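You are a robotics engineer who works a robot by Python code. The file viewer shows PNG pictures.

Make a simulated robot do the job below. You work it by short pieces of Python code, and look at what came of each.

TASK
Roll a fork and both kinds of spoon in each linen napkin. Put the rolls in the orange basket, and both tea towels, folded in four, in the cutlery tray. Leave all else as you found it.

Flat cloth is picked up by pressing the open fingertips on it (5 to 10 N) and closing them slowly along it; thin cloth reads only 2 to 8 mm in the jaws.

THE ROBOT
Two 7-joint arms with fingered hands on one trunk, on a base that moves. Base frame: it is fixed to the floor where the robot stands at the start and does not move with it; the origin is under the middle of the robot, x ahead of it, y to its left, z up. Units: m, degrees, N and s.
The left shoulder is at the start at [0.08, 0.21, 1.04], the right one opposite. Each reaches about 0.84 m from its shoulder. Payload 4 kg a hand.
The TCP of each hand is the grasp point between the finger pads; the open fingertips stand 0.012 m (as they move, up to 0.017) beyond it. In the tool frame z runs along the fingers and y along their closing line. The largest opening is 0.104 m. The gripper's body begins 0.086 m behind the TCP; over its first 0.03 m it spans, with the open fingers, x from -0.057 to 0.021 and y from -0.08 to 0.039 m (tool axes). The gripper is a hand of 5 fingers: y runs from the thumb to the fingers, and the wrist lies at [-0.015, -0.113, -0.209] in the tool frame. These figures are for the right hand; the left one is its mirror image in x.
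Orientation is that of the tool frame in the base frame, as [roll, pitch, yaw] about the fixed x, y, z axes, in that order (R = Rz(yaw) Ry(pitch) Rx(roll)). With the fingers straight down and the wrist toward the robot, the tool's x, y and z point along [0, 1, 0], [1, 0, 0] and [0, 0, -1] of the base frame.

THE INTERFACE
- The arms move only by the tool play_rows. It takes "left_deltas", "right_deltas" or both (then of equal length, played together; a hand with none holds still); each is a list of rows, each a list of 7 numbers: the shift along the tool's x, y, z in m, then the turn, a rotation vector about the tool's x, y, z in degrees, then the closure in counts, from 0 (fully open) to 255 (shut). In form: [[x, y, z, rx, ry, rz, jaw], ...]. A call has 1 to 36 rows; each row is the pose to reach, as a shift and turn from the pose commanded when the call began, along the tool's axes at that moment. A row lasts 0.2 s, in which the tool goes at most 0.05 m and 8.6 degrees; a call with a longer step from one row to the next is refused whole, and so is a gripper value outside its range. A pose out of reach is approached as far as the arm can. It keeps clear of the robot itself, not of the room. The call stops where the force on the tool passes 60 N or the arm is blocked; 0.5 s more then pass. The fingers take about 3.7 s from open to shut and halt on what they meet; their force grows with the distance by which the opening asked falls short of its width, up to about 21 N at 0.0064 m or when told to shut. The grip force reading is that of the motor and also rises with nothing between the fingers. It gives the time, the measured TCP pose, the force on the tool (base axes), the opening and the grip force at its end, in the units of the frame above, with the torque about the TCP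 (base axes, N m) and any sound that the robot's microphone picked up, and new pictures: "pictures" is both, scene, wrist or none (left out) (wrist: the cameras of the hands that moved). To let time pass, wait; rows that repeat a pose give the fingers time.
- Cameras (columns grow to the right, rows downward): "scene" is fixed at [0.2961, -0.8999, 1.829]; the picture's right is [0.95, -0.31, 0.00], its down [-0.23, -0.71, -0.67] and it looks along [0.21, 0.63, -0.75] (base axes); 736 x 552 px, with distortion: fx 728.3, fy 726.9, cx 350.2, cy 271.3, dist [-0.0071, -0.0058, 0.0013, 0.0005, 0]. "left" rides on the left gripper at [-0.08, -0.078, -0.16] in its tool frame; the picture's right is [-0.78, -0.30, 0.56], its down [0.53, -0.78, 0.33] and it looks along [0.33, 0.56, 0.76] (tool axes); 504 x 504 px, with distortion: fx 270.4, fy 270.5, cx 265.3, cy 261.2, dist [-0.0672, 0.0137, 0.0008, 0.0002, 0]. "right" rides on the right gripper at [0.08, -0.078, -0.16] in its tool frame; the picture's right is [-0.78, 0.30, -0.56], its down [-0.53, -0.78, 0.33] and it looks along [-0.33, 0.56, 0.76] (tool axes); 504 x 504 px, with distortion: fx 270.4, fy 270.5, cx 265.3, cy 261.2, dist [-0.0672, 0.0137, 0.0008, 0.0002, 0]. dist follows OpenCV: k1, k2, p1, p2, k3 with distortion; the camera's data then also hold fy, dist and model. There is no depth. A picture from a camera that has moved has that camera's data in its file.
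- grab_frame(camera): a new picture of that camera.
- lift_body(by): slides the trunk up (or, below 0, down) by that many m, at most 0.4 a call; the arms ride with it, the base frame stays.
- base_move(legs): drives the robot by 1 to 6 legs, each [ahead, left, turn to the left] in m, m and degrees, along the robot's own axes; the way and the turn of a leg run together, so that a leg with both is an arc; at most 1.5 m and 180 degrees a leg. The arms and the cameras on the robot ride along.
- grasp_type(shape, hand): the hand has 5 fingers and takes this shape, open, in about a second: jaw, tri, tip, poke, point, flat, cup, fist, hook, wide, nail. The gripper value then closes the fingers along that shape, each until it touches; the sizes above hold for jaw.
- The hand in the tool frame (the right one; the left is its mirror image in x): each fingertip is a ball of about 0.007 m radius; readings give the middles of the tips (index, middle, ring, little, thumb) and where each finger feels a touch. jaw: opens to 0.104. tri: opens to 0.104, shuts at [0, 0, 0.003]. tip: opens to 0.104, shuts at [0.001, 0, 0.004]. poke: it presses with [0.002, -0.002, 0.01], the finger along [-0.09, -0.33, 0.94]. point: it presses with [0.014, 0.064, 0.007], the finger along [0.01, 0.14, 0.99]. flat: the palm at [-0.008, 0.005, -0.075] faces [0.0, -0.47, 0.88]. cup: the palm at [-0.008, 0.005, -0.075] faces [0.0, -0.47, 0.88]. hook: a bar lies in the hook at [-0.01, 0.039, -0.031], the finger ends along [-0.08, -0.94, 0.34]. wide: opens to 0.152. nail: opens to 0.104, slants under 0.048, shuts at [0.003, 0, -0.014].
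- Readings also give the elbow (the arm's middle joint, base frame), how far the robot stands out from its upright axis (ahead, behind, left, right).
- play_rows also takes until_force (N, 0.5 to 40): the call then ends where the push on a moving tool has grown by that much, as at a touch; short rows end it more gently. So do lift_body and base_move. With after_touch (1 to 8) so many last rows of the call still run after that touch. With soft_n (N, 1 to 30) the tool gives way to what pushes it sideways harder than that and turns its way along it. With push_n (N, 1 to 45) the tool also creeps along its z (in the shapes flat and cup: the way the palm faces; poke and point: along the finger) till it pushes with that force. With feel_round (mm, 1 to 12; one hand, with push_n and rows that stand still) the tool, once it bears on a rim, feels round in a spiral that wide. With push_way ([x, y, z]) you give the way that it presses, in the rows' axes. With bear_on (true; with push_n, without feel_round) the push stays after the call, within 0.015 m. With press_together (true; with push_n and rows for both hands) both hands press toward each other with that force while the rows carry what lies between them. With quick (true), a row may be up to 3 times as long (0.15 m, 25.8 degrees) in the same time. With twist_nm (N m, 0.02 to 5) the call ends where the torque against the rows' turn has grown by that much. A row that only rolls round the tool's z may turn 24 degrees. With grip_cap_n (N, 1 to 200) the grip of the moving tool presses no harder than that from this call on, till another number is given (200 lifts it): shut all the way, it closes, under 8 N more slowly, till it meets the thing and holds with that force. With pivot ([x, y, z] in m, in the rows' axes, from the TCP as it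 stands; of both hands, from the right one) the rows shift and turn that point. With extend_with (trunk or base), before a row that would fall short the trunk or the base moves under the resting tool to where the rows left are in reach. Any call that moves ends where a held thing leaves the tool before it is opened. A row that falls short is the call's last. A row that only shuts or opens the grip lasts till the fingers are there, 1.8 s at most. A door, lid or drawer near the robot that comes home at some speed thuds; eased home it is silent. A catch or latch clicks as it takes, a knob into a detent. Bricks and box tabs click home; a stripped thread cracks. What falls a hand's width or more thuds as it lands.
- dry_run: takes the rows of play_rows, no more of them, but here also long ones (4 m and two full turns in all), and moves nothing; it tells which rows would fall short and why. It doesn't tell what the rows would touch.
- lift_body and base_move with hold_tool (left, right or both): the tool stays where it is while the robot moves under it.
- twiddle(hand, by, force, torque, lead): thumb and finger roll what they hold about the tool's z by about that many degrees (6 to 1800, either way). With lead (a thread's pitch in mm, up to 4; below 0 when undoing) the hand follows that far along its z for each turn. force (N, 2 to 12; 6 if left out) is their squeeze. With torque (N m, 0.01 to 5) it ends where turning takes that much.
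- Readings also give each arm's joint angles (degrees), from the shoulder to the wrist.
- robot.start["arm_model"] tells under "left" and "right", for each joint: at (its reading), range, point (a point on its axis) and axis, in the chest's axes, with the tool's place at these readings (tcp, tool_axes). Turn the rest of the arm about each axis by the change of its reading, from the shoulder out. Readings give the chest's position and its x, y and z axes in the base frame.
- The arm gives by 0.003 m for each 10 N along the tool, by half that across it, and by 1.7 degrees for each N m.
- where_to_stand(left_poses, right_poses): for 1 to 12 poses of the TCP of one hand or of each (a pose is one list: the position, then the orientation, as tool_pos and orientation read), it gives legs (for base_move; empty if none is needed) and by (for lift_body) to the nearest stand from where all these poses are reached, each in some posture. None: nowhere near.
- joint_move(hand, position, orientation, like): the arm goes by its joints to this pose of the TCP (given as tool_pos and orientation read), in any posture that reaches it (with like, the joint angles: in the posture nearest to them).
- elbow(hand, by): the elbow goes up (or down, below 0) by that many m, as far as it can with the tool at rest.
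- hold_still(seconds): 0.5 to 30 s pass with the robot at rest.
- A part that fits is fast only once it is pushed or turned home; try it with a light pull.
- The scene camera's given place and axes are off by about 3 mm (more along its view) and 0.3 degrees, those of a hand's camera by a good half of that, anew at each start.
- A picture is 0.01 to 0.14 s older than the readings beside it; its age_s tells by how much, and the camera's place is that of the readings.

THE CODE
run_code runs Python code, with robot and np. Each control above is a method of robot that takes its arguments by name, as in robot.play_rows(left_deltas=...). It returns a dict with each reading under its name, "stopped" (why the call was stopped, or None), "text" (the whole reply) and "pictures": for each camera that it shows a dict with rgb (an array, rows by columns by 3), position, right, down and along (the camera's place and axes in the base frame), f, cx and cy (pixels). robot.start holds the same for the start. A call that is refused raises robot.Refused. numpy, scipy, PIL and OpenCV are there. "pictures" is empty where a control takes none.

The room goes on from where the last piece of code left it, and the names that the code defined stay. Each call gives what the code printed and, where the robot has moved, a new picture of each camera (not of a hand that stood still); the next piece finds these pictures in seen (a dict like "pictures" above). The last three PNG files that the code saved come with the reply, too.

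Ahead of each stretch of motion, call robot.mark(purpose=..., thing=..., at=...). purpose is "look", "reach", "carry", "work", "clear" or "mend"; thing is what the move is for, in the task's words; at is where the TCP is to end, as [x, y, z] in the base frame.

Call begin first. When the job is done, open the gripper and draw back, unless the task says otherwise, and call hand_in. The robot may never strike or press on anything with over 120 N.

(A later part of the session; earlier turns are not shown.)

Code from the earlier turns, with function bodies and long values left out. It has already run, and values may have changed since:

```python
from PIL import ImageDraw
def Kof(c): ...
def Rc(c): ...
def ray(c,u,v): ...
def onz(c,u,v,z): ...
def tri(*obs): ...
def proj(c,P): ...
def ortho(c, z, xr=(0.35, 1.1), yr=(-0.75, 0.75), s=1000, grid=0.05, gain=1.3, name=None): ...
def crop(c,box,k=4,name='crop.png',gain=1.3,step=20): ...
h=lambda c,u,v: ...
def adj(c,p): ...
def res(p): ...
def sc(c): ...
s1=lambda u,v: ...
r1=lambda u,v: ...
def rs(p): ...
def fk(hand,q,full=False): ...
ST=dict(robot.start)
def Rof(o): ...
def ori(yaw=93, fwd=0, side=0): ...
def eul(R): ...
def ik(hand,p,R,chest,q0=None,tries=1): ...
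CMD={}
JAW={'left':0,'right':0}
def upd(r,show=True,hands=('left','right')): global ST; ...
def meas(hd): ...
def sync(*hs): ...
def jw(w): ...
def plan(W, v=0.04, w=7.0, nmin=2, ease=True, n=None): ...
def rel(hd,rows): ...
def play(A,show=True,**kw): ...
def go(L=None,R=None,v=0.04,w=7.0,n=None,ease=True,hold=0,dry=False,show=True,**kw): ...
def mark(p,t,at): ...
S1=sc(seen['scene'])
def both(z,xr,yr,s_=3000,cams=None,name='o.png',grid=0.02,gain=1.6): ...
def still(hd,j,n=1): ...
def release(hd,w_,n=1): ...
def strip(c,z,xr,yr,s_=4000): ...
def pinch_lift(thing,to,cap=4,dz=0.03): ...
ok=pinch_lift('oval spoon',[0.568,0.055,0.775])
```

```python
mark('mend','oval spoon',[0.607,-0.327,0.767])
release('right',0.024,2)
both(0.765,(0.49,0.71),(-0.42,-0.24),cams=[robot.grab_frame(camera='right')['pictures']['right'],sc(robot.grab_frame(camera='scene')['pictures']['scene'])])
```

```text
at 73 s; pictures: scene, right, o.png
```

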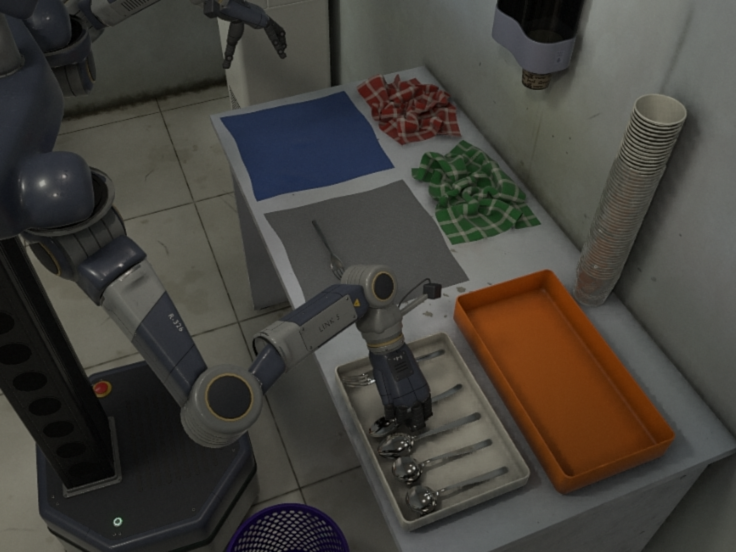

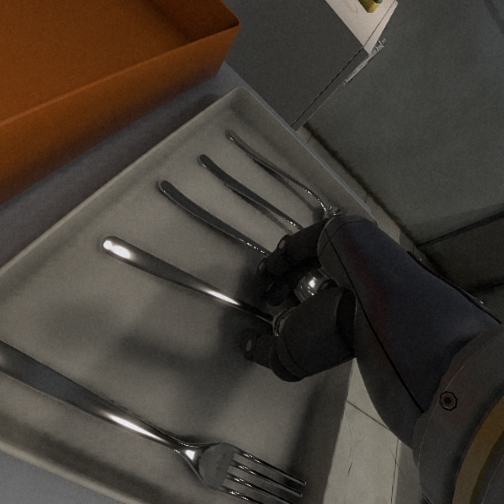

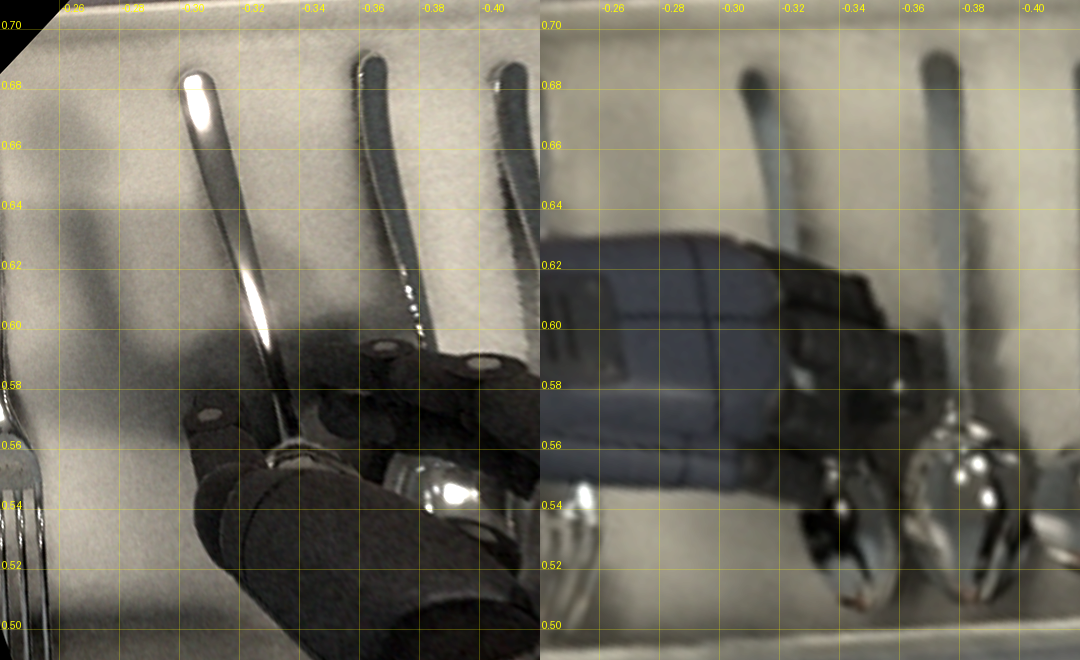

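```python
def touches(r,hd='right'):
    t=[l for l in r['text'].split('\n') if l.startswith(hd+'_touch')]
    return t[0].count('[')-1 if t else 0
def floor_pinch(thing,to,cap=5,dz=0.03):
    r=play(still('right',JAW['right'],4),push_n=3)
    r=play(still('right',255,2),push_n=3,grip_cap_n=cap);print(r['right_fingertips'])
    if r['stopped'] or touches(r)<3 or r['right_grip_width']<0.001: print('NOT HELD');return False
    mark('carry',thing,to)
    r=go(R=[(CMD['right'][0]+[0,0,dz],None,255)],v=0.009)
    return touches(r)>=3 and not r['stopped']
r=go(R=[((0.605,-0.3258,0.7678),ori(13,3,-4),jw(0.021))],v=0.012,show=False)
print(floor_pinch('oval spoon',[0.568,0.07,0.775]))
```

```text
t 76.0 stopped: None
  right [0.6053, -0.3261, 0.7674] [177.1, 3.9, 12.9] F [-1.2, -0.9, 2.9] w 0.0218 gf 0.1 q [49.9, 64.8, -93.6, 75.0, 28.8, -95.0, 105.3] el [0.321, -0.361, 1.014]
  > left_mean force: [-0.05, 0.61, 0.84]
  > right_mean force: [-1.2, -1.09, 3.25]
  > right_touch: [-, -, -, -, [0.0028, -0.022, 0.0115]]
  > right joints allow a turn about the tool's z of: [80.0, -180.0]
t 77.7 stopped: None
  right [0.605, -0.3259, 0.7666] [177.1, 3.9, 12.8] F [-0.9, 0.3, 0.8] w 0.0 gf 4.9 q [49.9, 64.7, -93.6, 75.0, 28.7, -95.0, 105.3] el [0.32, -0.361, 1.013]
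  > left_mean force: [-0.19, 0.71, 0.95]
  > right_mean force: [-0.97, 0.3, 0.77]
  > right_touch: [[0.0069, 0.0011, -0.0043], -, -, -, [0.0017, -0.0032, 0.0002]]
  > right joints allow a turn about the tool's z of: [80.0, -180.0]
[[0.0091, 0.0022, 0.0036], [-0.0094, 0.0051, 0.0032], [-0.0257, -0.0064, -0.0607], [-0.0358, -0.0065, -0.0669], [0.0001, -0.0062, 0.0024]]
NOT HELD
False
at 78 s; pictures: scene, right
```

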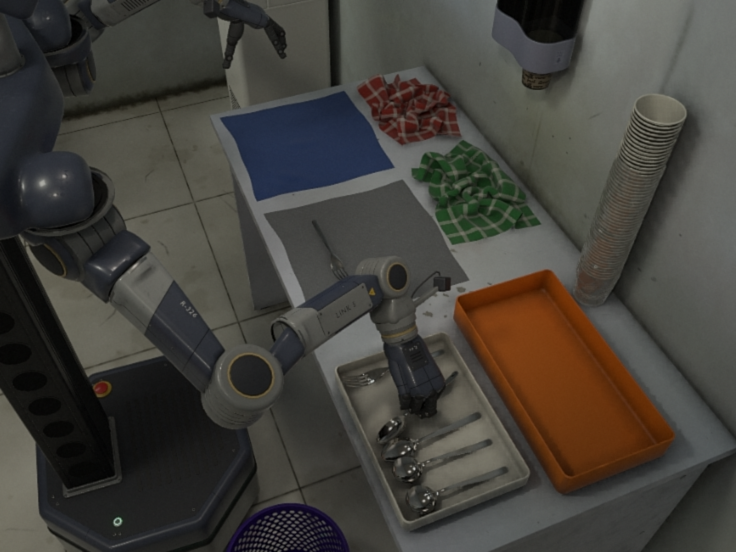

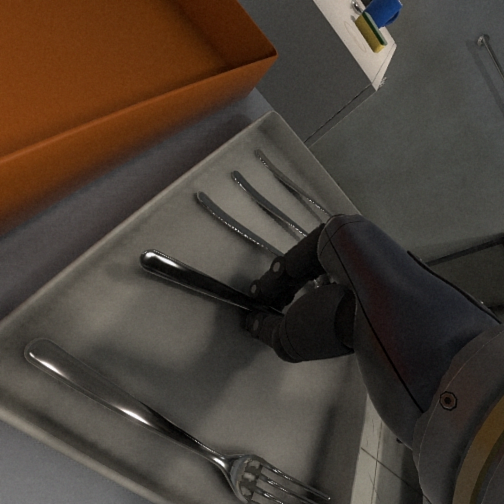

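```python
crop(seen['right'],(120,210,360,400),k=5,name='c1.png',gain=2.8)
crop(seen['scene'],(350,350,500,500),k=7,name='c2.png',gain=1.8)
both(0.765,(0.49,0.71),(-0.46,-0.24),cams=[seen['right'],sc(seen['scene'])])
```

```text
at 78 s; pictures: c1.png, c2.png, o.png
```

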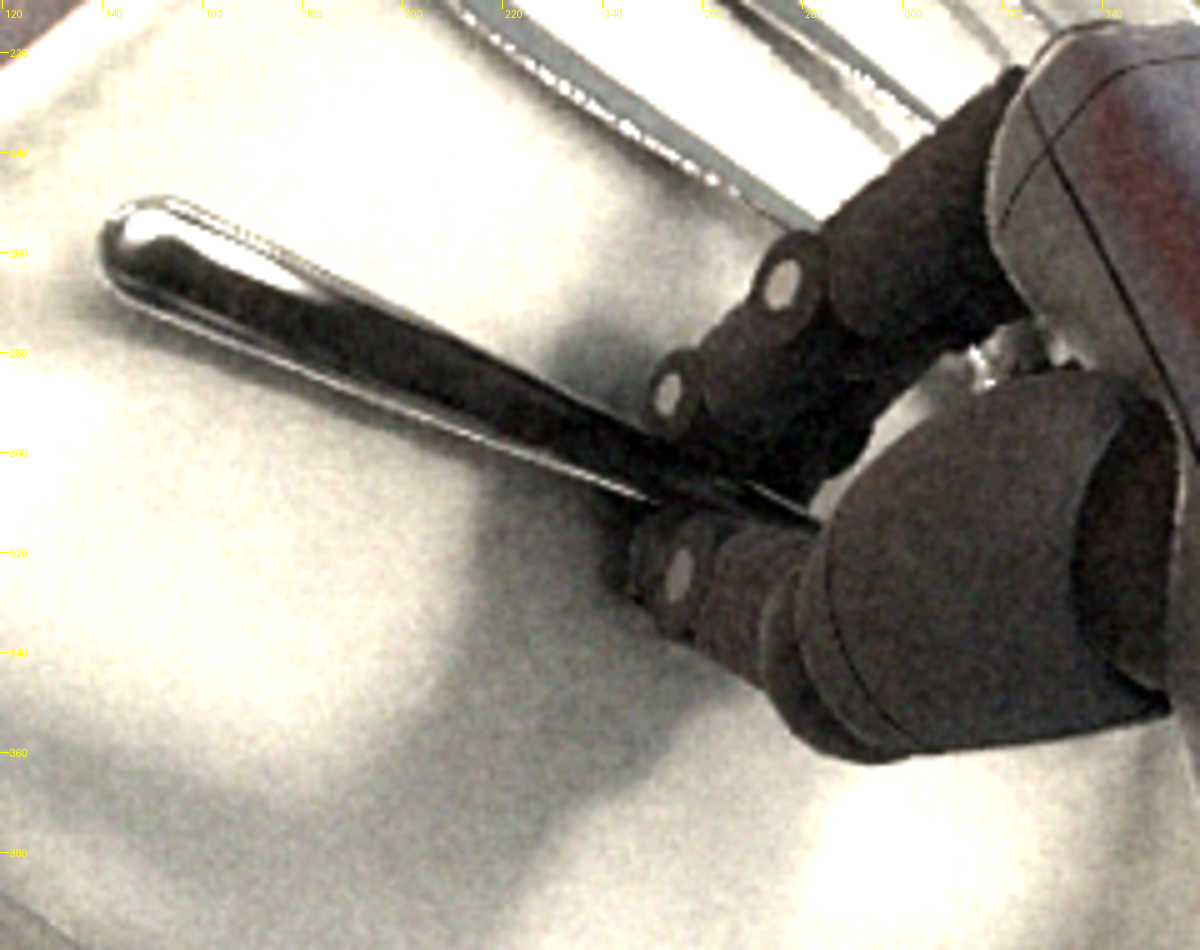

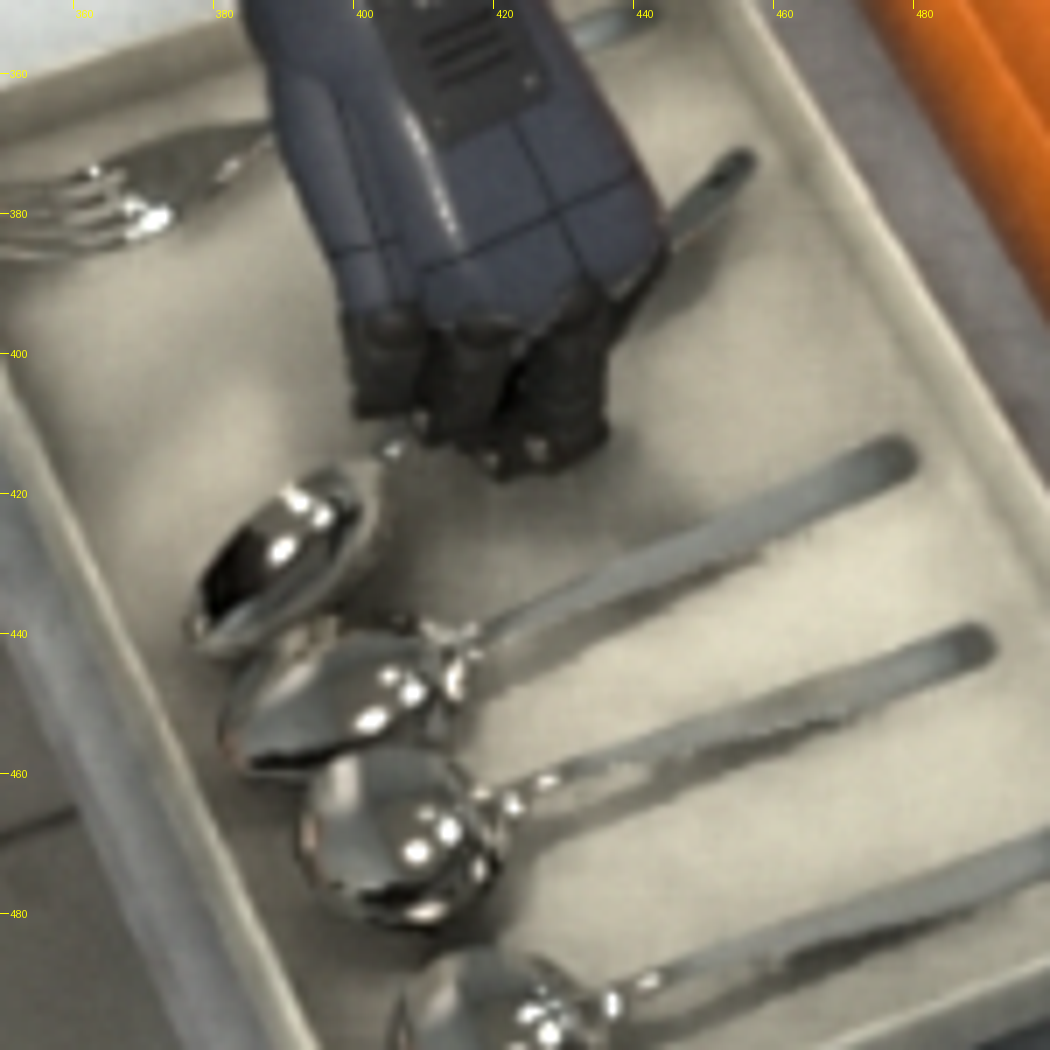

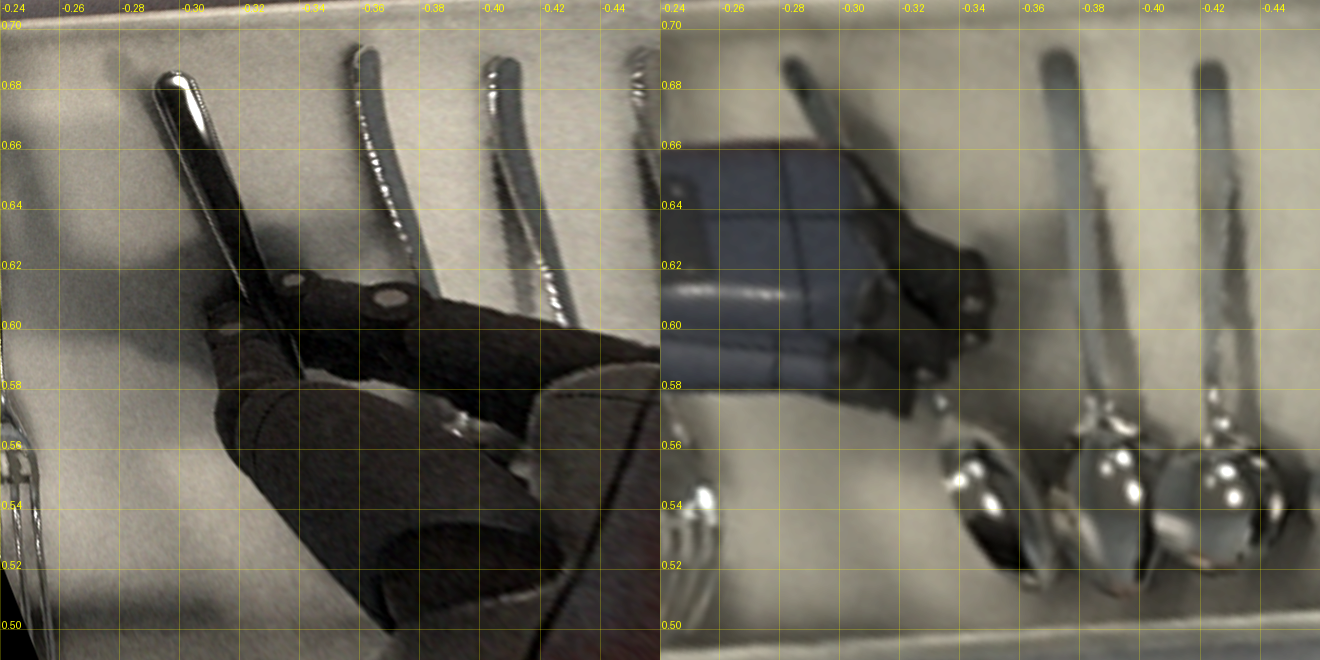

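```python
mark('mend','oval spoon',[0.60,-0.327,0.80])
release('right',0.024,2)
r=go(R=[((0.612,-0.32,0.805),ori(10),None)],v=0.02,hold=2)
def pic(c): 
    p=robot.grab_frame(camera=c)['pictures'][c]
    return sc(p) if c=='scene' else p
pr,ps=pic('right'),pic('scene')
both(0.765,(0.49,0.71),(-0.50,-0.26),cams=[pr,ps])
crop(ps,(350,370,520,530),k=6,name='c2.png',gain=1.8)
```

```text
t 80.8 stopped: None
  right [0.6123, -0.3198, 0.805] [-179.9, -0.1, 10.2] F [-0.6, 0.1, -1.5] w 0.024 gf 0.0 q [51.2, 66.6, -87.9, 78.7, 31.2, -98.2, 105.8] el [0.318, -0.367, 1.021]
  > left_mean force: [-0.47, 1.3, 0.15]
  > right_mean force: [-0.65, 0.15, -1.47]
  > right joints allow a turn about the tool's z of: [100.0, -200.0]
at 81 s; pictures: scene, right, o.png, c2.png
```

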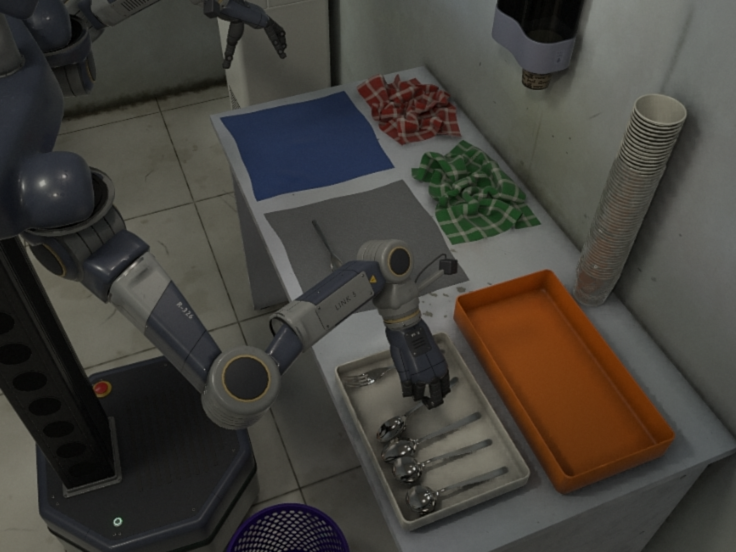

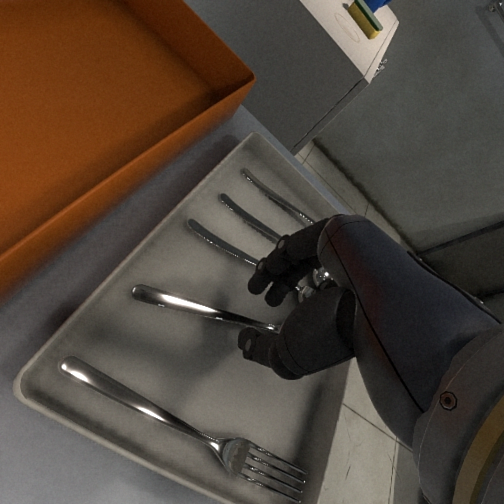

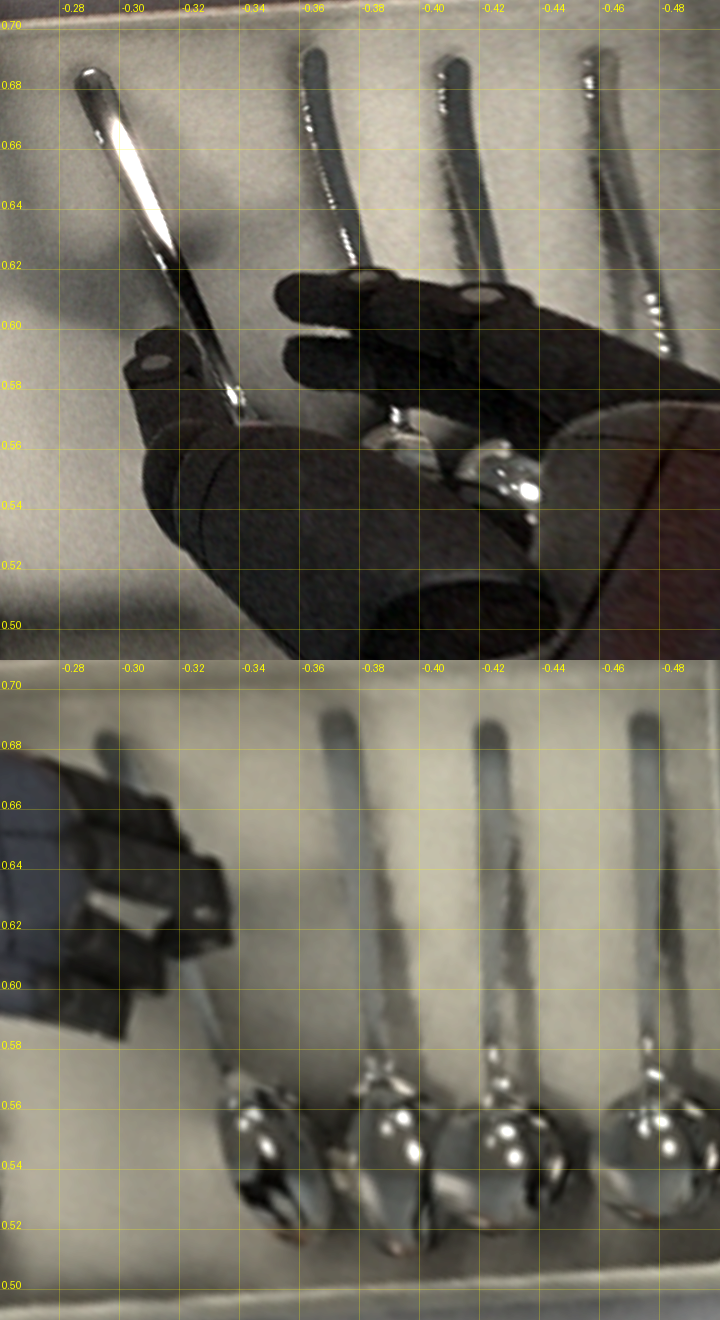

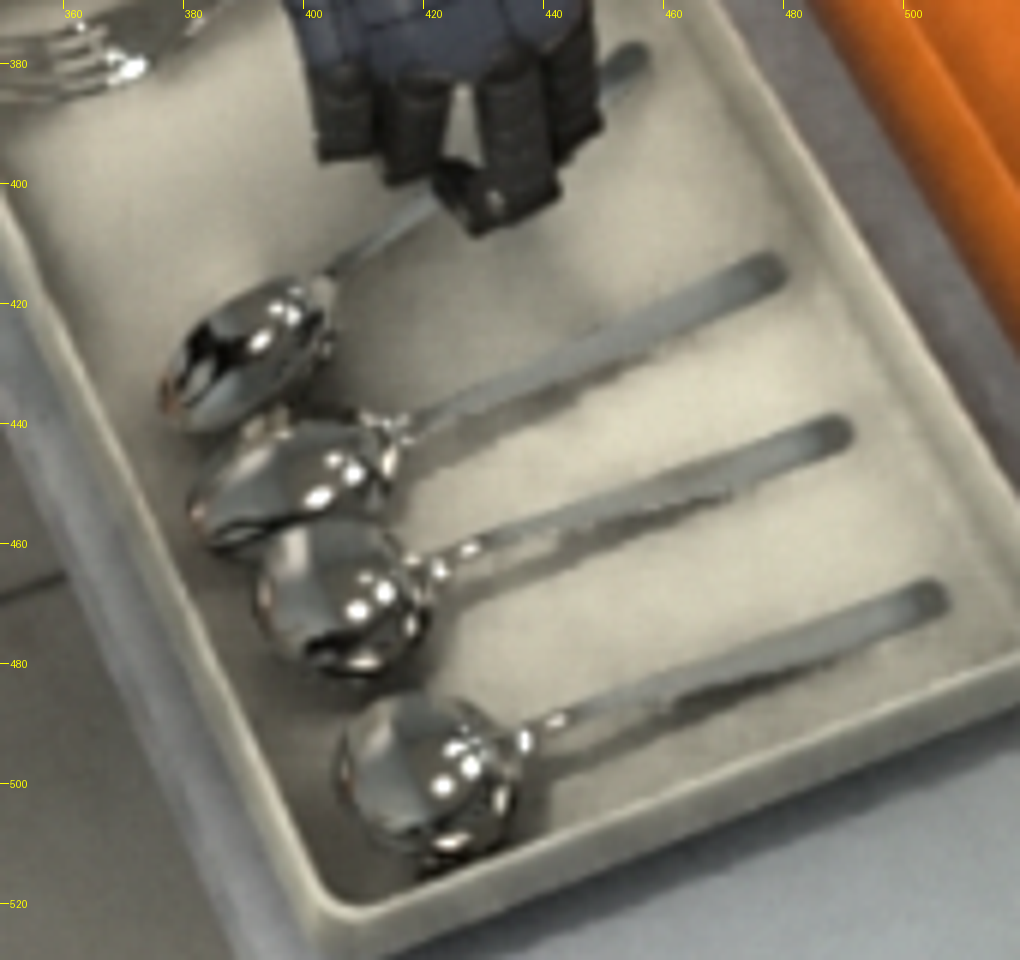

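```python
mark('mend','oval spoon',[0.593,-0.3275,0.772])
r=go(R=[((0.593,-0.3265,0.785),ori(21,11,-5),jw(0.016)),((0.593,-0.3277,0.772),ori(22,12,-5),jw(0.016))],v=0.012,w=6,hold=1);print(r['right_fingertips'])
def overlay(c,hd,pts_tool,box,k=6,name='c1.png',gain=2.8):
    I=crop(c,box,k,None,gain);d=ImageDraw.Draw(I);p,R=meas(hd)
    for q in pts_tool:
        u,v=proj(c,p+R.apply(q))[0];x=(u-box[0]+.5)*k;y=(v-box[1]+.5)*k;d.ellipse([x-3,y-3,x+3,y+3],fill=(255,0,0))
    I.save(name)
overlay(pic('right'),'right',[[x,0,0.0055] for x in(-0.01,0,0.01,0.02,0.03)],(180,240,340,380))
```

```text
t 82.4 stopped: None
  right [0.5937, -0.3281, 0.7719] [168.2, 4.9, 21.0] F [0.5, 0.9, 0.7] w 0.0147 gf 0.1 q [53.1, 65.1, -101.8, 83.3, 20.2, -95.0, 106.4] el [0.31, -0.371, 1.017]
  > right joints allow a turn about the tool's z of: [100.0, -80.0]
[[0.0092, 0.0152, 0.0042], [-0.0091, 0.0146, 0.0036], [-0.0247, -0.0067, -0.0551], [-0.0372, -0.0081, -0.0618], [-0.0006, -0.0161, 0.0023]]
at 82 s; pictures: scene, right, c1.png
```

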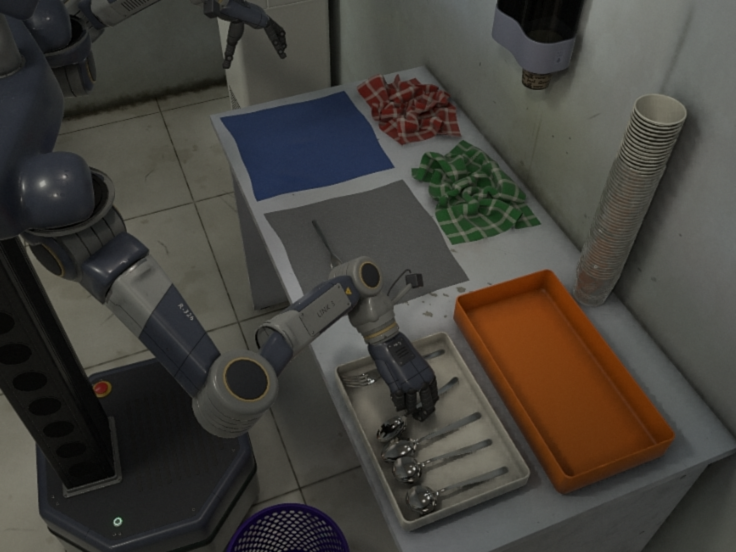

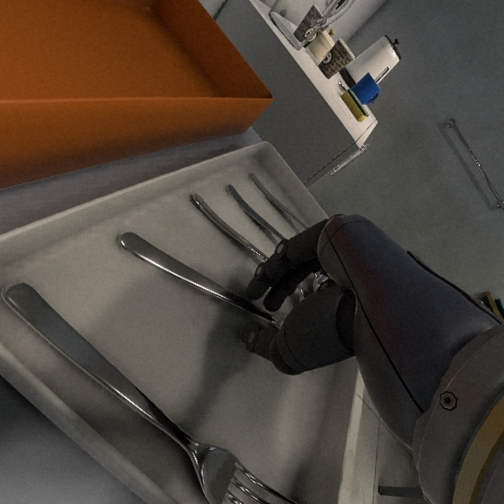

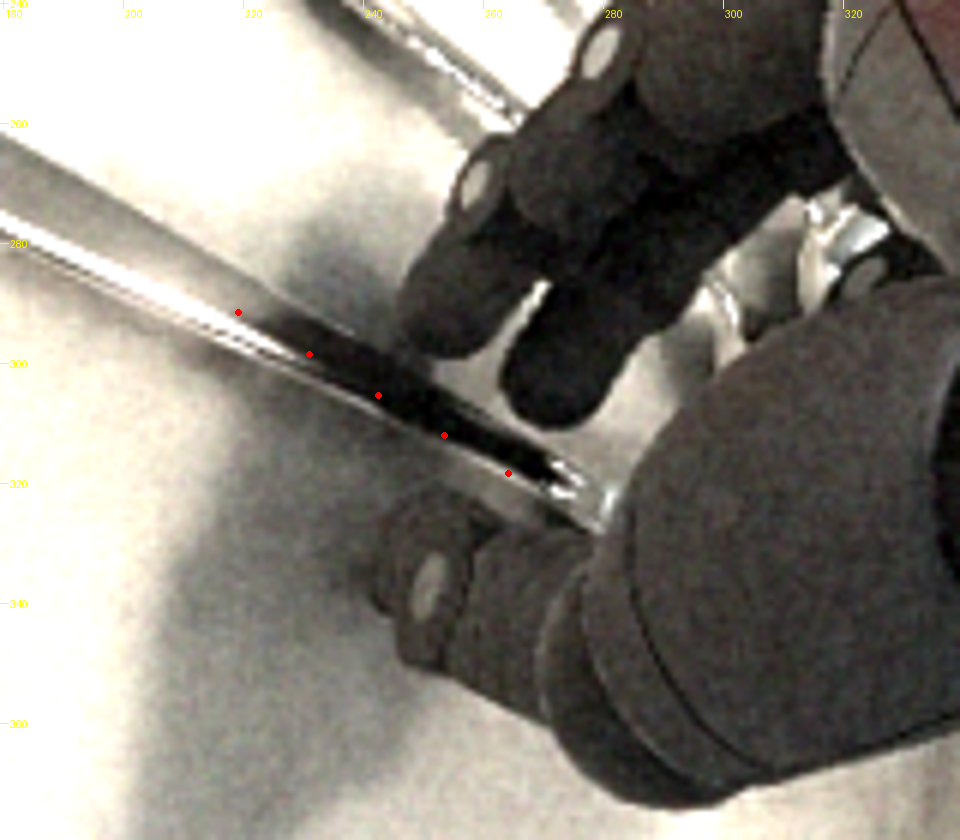

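```python
def pinch_lift(thing,to,cap=4,dz=0.03):
    r=play(still('right',255,2),grip_cap_n=cap);print(r['right_fingertips'])
    if r['stopped'] or touches(r)<3: print('NOT HELD');return False
    mark('carry',thing,to)
    r=go(R=[(CMD['right'][0]+[0,0,dz],None,255)],v=0.009)
    return touches(r)>=3 and not r['stopped']
print(pinch_lift('oval spoon',[0.568,0.06,0.775]))
```

```text
t 83.9 stopped: None
  right [0.5936, -0.3279, 0.7721] [168.3, 4.9, 21.0] F [0.5, 0.5, 0.5] w 0.0024 gf 4.4 q [53.1, 65.1, -101.8, 83.3, 20.2, -95.0, 106.3] el [0.31, -0.371, 1.017]
  > left_mean force: [-0.54, 1.25, -0.3]
  > right_mean force: [0.42, 0.67, 0.74]
  > right_touch: [[0.0094, 0.0027, 0.0032], [-0.0098, 0.0032, 0.0029], -, -, [0.0019, -0.0044, 0.0025]]
  > right joints allow a turn about the tool's z of: [100.0, -80.0]
[[0.009, 0.0072, 0.0043], [-0.0092, 0.0078, 0.0041], [-0.0251, -0.0074, -0.061], [-0.036, -0.0077, -0.0668], [0.0008, -0.0105, 0.0032]]
t 85.4 stopped: None
  right [0.5933, -0.3276, 0.8022] [168.3, 4.9, 20.9] F [-1.7, -0.4, -0.5] w 0.0024 gf 3.8 q [53.6, 68.2, -99.6, 86.7, 22.7, -98.1, 104.8] el [0.311, -0.377, 1.031]
  > right_touch: [[0.0077, 0.0029, -0.0008], [-0.0073, 0.0029, 0.0053], -, -, [0.0002, -0.0036, 0.0013]]
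  > right joints allow a turn about the tool's z of: [90.0, -80.0]
True
at 85 s; pictures: scene, right
```

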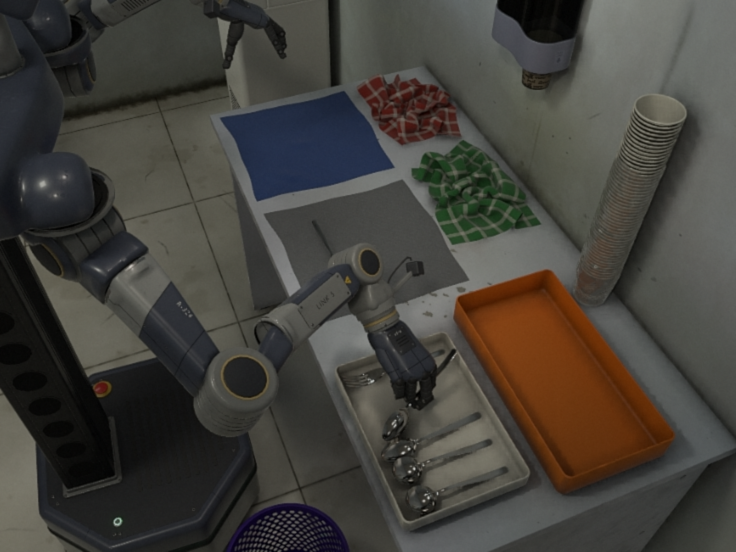

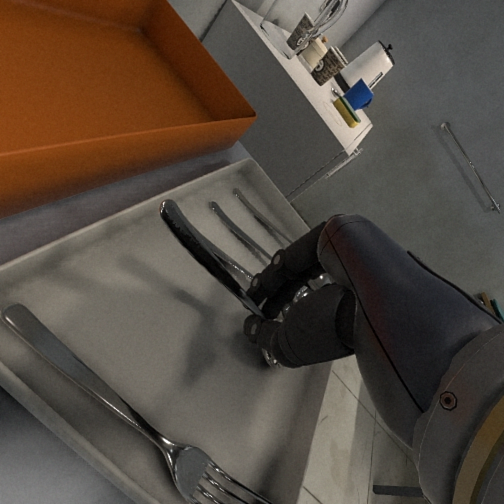

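```python
mark('mend','oval spoon',[0.579,-0.333,0.775])
r=go(R=[((0.5935,-0.3277,0.7715),None,None)],v=0.012)
release('right',0.016,2)
r=go(R=[((0.5795,-0.3335,0.775),ori(22,12,0),jw(0.016))],v=0.01,hold=1)
overlay(pic('right'),'right',[[x,0,0.004] for x in(-0.01,0,0.01,0.02,0.03)],(180,240,340,380))
```

```text
t 86.7 stopped: None
  right [0.5941, -0.3281, 0.7712] [168.2, 4.9, 21.0] F [-0.4, 1.4, 2.2] w 0.0011 gf 4.1 q [53.1, 64.8, -101.5, 83.2, 19.9, -95.0, 106.1] el [0.309, -0.371, 1.015]
  > right_touch: [[0.0077, 0.0033, -0.0039], -, -, -, [0.0015, -0.0019, -0.0026]]
  > right joints allow a turn about the tool's z of: [100.0, -80.0]
t 89.6 stopped: None
  right [0.5799, -0.3338, 0.7746] [167.9, -0.2, 21.9] F [-0.4, 0.6, 0.6] w 0.0176 gf 0.1 q [60.0, 64.4, -104.5, 90.2, 16.6, -92.2, 109.7] el [0.281, -0.387, 1.015]
  > right joints allow a turn about the tool's z of: [90.0, -80.0]
at 90 s; pictures: scene, right, c1.png
```

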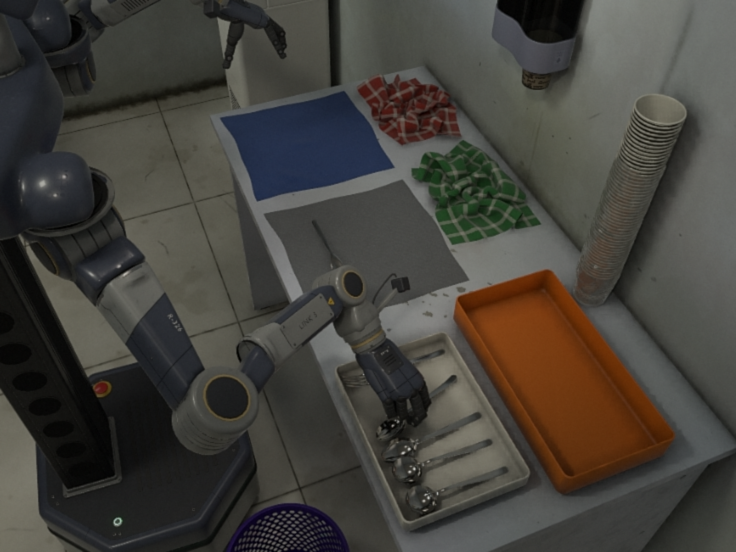

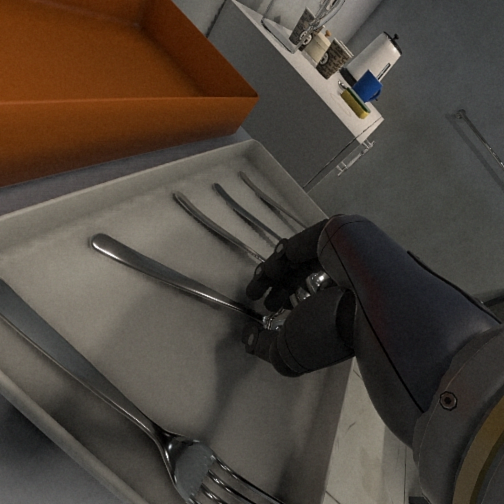

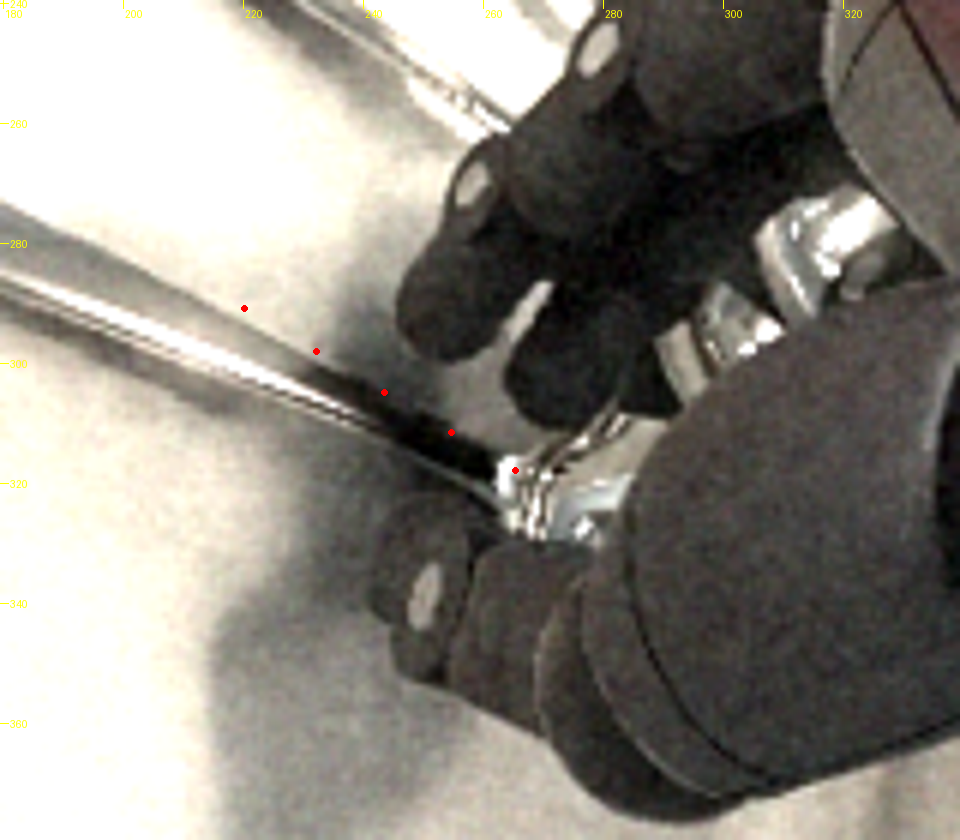

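```python
p,R=CMD['right']
r=go(R=[(p+R.apply([0.003,-0.0028,0.0])+[0,0,-0.0002],None,None)],n=2,hold=1)
print(pinch_lift('oval spoon',[0.568,0.055,0.775],cap=6))
```

```text
t 90.3 stopped: None
  right [0.5819, -0.3296, 0.7741] [168.0, -0.1, 21.9] F [-1.7, -0.6, -0.3] w 0.0176 gf 0.0 q [59.1, 64.2, -104.2, 89.9, 16.6, -92.6, 109.8] el [0.284, -0.384, 1.014]
  > right joints allow a turn about the tool's z of: [90.0, -80.0]
t 92.0 stopped: None
  right [0.5818, -0.33, 0.7743] [168.0, -0.1, 21.9] F [-1.8, -0.8, 0.0] w 0.0026 gf 6.4 q [59.2, 64.2, -104.2, 89.9, 16.6, -92.6, 109.8] el [0.284, -0.384, 1.014]
  > left_mean force: [-1.11, 1.14, -0.81]
  > right_mean force: [-1.73, -0.73, 0.03]
  > right_touch: [[0.0092, 0.0018, 0.0044], [-0.0095, 0.0006, 0.0038], -, -, [-0.0006, -0.0051, 0.0039]]
  > right joints allow a turn about the tool's z of: [90.0, -80.0]
[[0.0087, 0.0076, 0.0041], [-0.0086, 0.0071, 0.0049], [-0.0247, -0.007, -0.0604], [-0.0372, -0.008, -0.0677], [0.0003, -0.0097, 0.0032]]
t 93.5 stopped: None
  right [0.5812, -0.3297, 0.804] [168.0, -0.1, 21.9] F [-1.1, -0.7, 0.7] w 0.0024 gf 6.3 q [59.6, 67.4, -101.8, 93.3, 19.5, -95.7, 108.1] el [0.285, -0.391, 1.028]
  > right_touch: [[0.0085, 0.002, 0.0048], [-0.0091, 0.0012, 0.0043], -, -, [-0.0001, -0.005, 0.0039]]
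  > right joints allow a turn about the tool's z of: [80.0, -80.0]
True
at 94 s; pictures: scene, right
```

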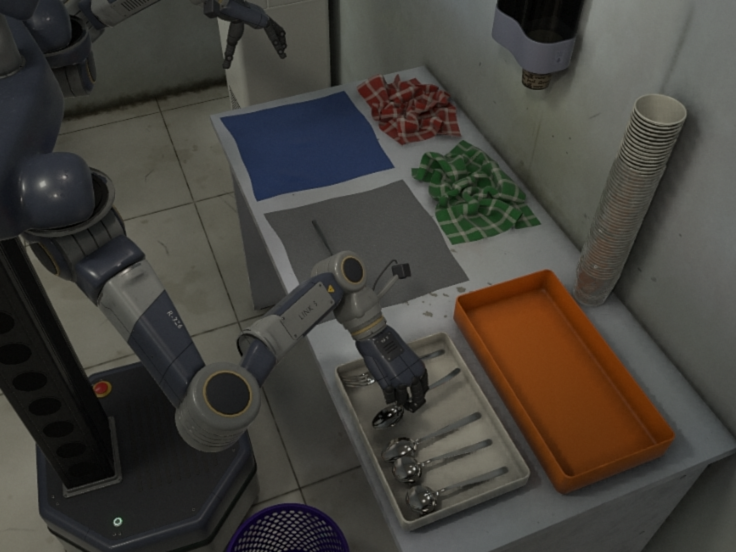

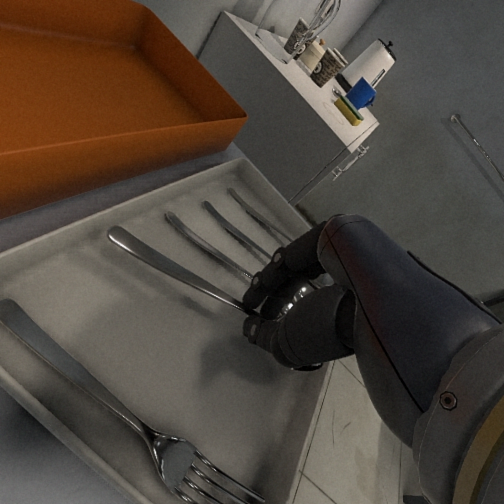

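```python
r=go(R=[((0.58,-0.31,0.83),ori(25,11),None),((0.575,-0.10,0.84),ori(68,4),None),((0.569,0.048,0.815),ori(92,0),None),((0.569,0.055,0.795),ori(93,0),None)],v=0.03,w=6,hold=1)
pr,ps=pic('right'),pic('scene')
both(0.757,(0.45,0.70),(-0.12,0.26),s_=2500,cams=[pr,ps],gain=2)
```

```text
t 98.0 stopped: None
  right [0.569, 0.0545, 0.795] [-180.0, -0.3, 92.9] F [-1.2, -1.2, 0.5] w 0.0022 gf 5.7 q [22.5, 67.4, -99.5, 97.2, 29.4, -76.1, 81.9] el [0.4101, -0.265, 1.028]
  > right_touch: [[0.0093, 0.0012, 0.005], [-0.0091, 0.0009, 0.0038], -, -, [-0.0003, -0.0049, 0.0044]]
  > right joints allow a turn about the tool's z of: [120.0, -50.0]
at 98 s; pictures: scene, right, o.png
```

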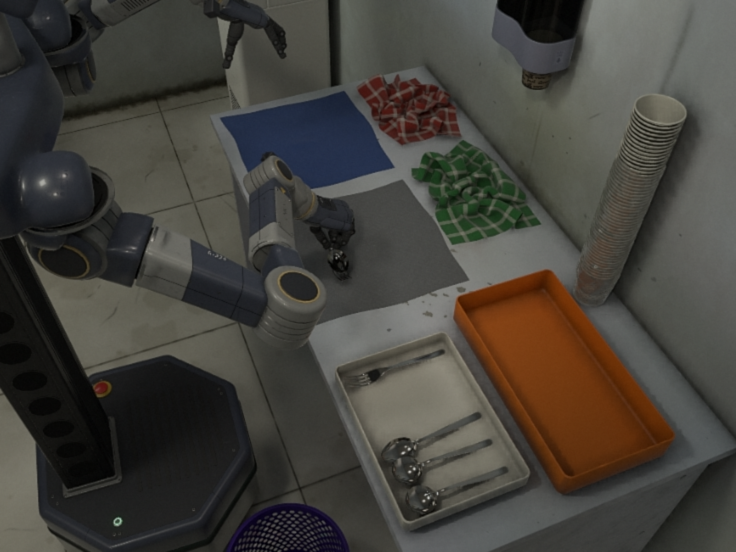

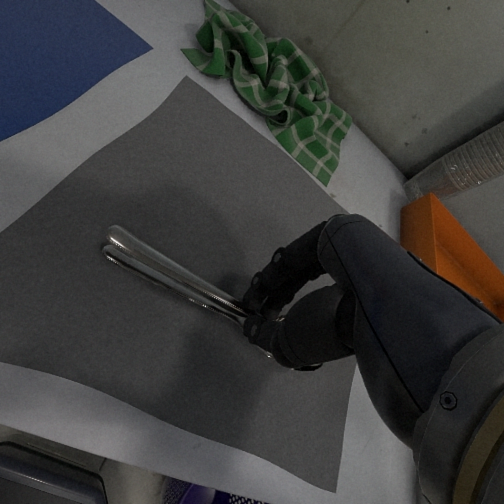

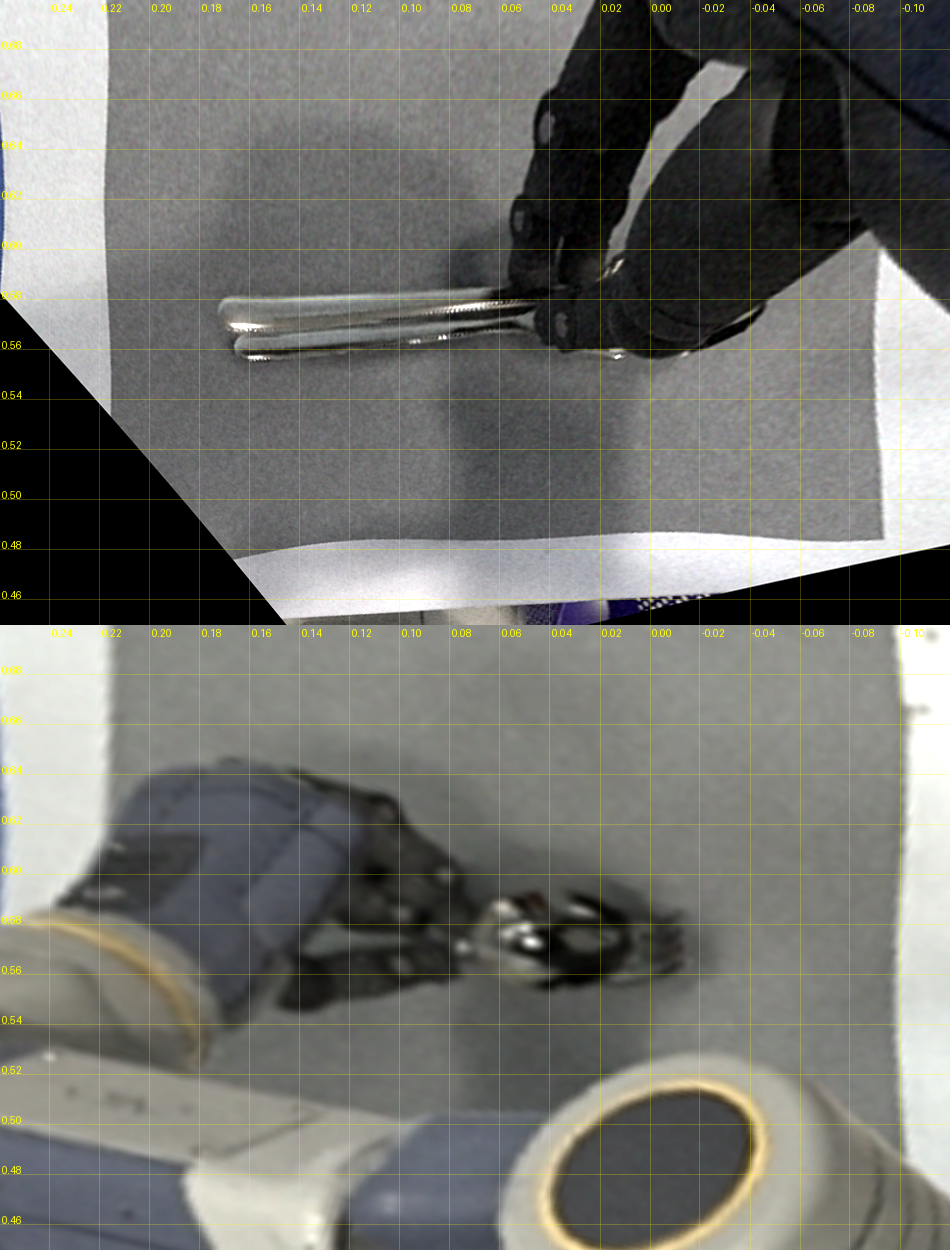

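```python
r=go(R=[((0.570,0.055,0.7745),ori(95.3,0),None)],v=0.006,hold=1)
mark('clear','oval spoon',[0.568,0.05,0.81])
release('right',0.016,2)
mark('reach','round spoon',[0.585,-0.478,0.80])
r=go(R=[((0.570,0.052,0.81),ori(93),jw(0.016)),((0.575,-0.16,0.85),ori(50),None),((0.585,-0.46,0.825),ori(5),None),((0.585,-0.478,0.80),ori(2),None)],v=0.045,w=7.5,hold=1)
pr,ps=pic('right'),pic('scene')
both(0.771,(0.49,0.71),(-0.53,-0.33),cams=[pr,ps,S1])
crop(ps,(270,180,420,320),k=6,name='c2.png',gain=1.8)
```

```text
t 99.4 stopped: None
  right [0.5703, 0.0548, 0.7753] [179.7, 0.0, 95.3] F [-0.1, 0.5, 2.8] w 0.0026 gf 6.3 q [23.1, 65.5, -101.7, 95.4, 27.0, -72.2, 80.4] el [0.406, -0.266, 1.02]
  > right_touch: [[0.0091, 0.0013, 0.0038], [-0.009, 0.0006, 0.004], -, -, [0.0002, -0.0048, 0.0031]]
  > right joints allow a turn about the tool's z of: [130.0, -50.0]
t 105.2 stopped: None
  right [0.5855, -0.479, 0.8006] [179.8, 0.3, 2.3] F [0.2, 0.2, 0.5] w 0.0147 gf 0.1 q [63.7, 70.4, -88.8, 66.3, 34.2, -85.5, 95.0] el [0.268, -0.403, 1.04]
  > right joints allow a turn about the tool's z of: [60.0, -150.0]
at 105 s; pictures: scene, right, o.png, c2.png
```

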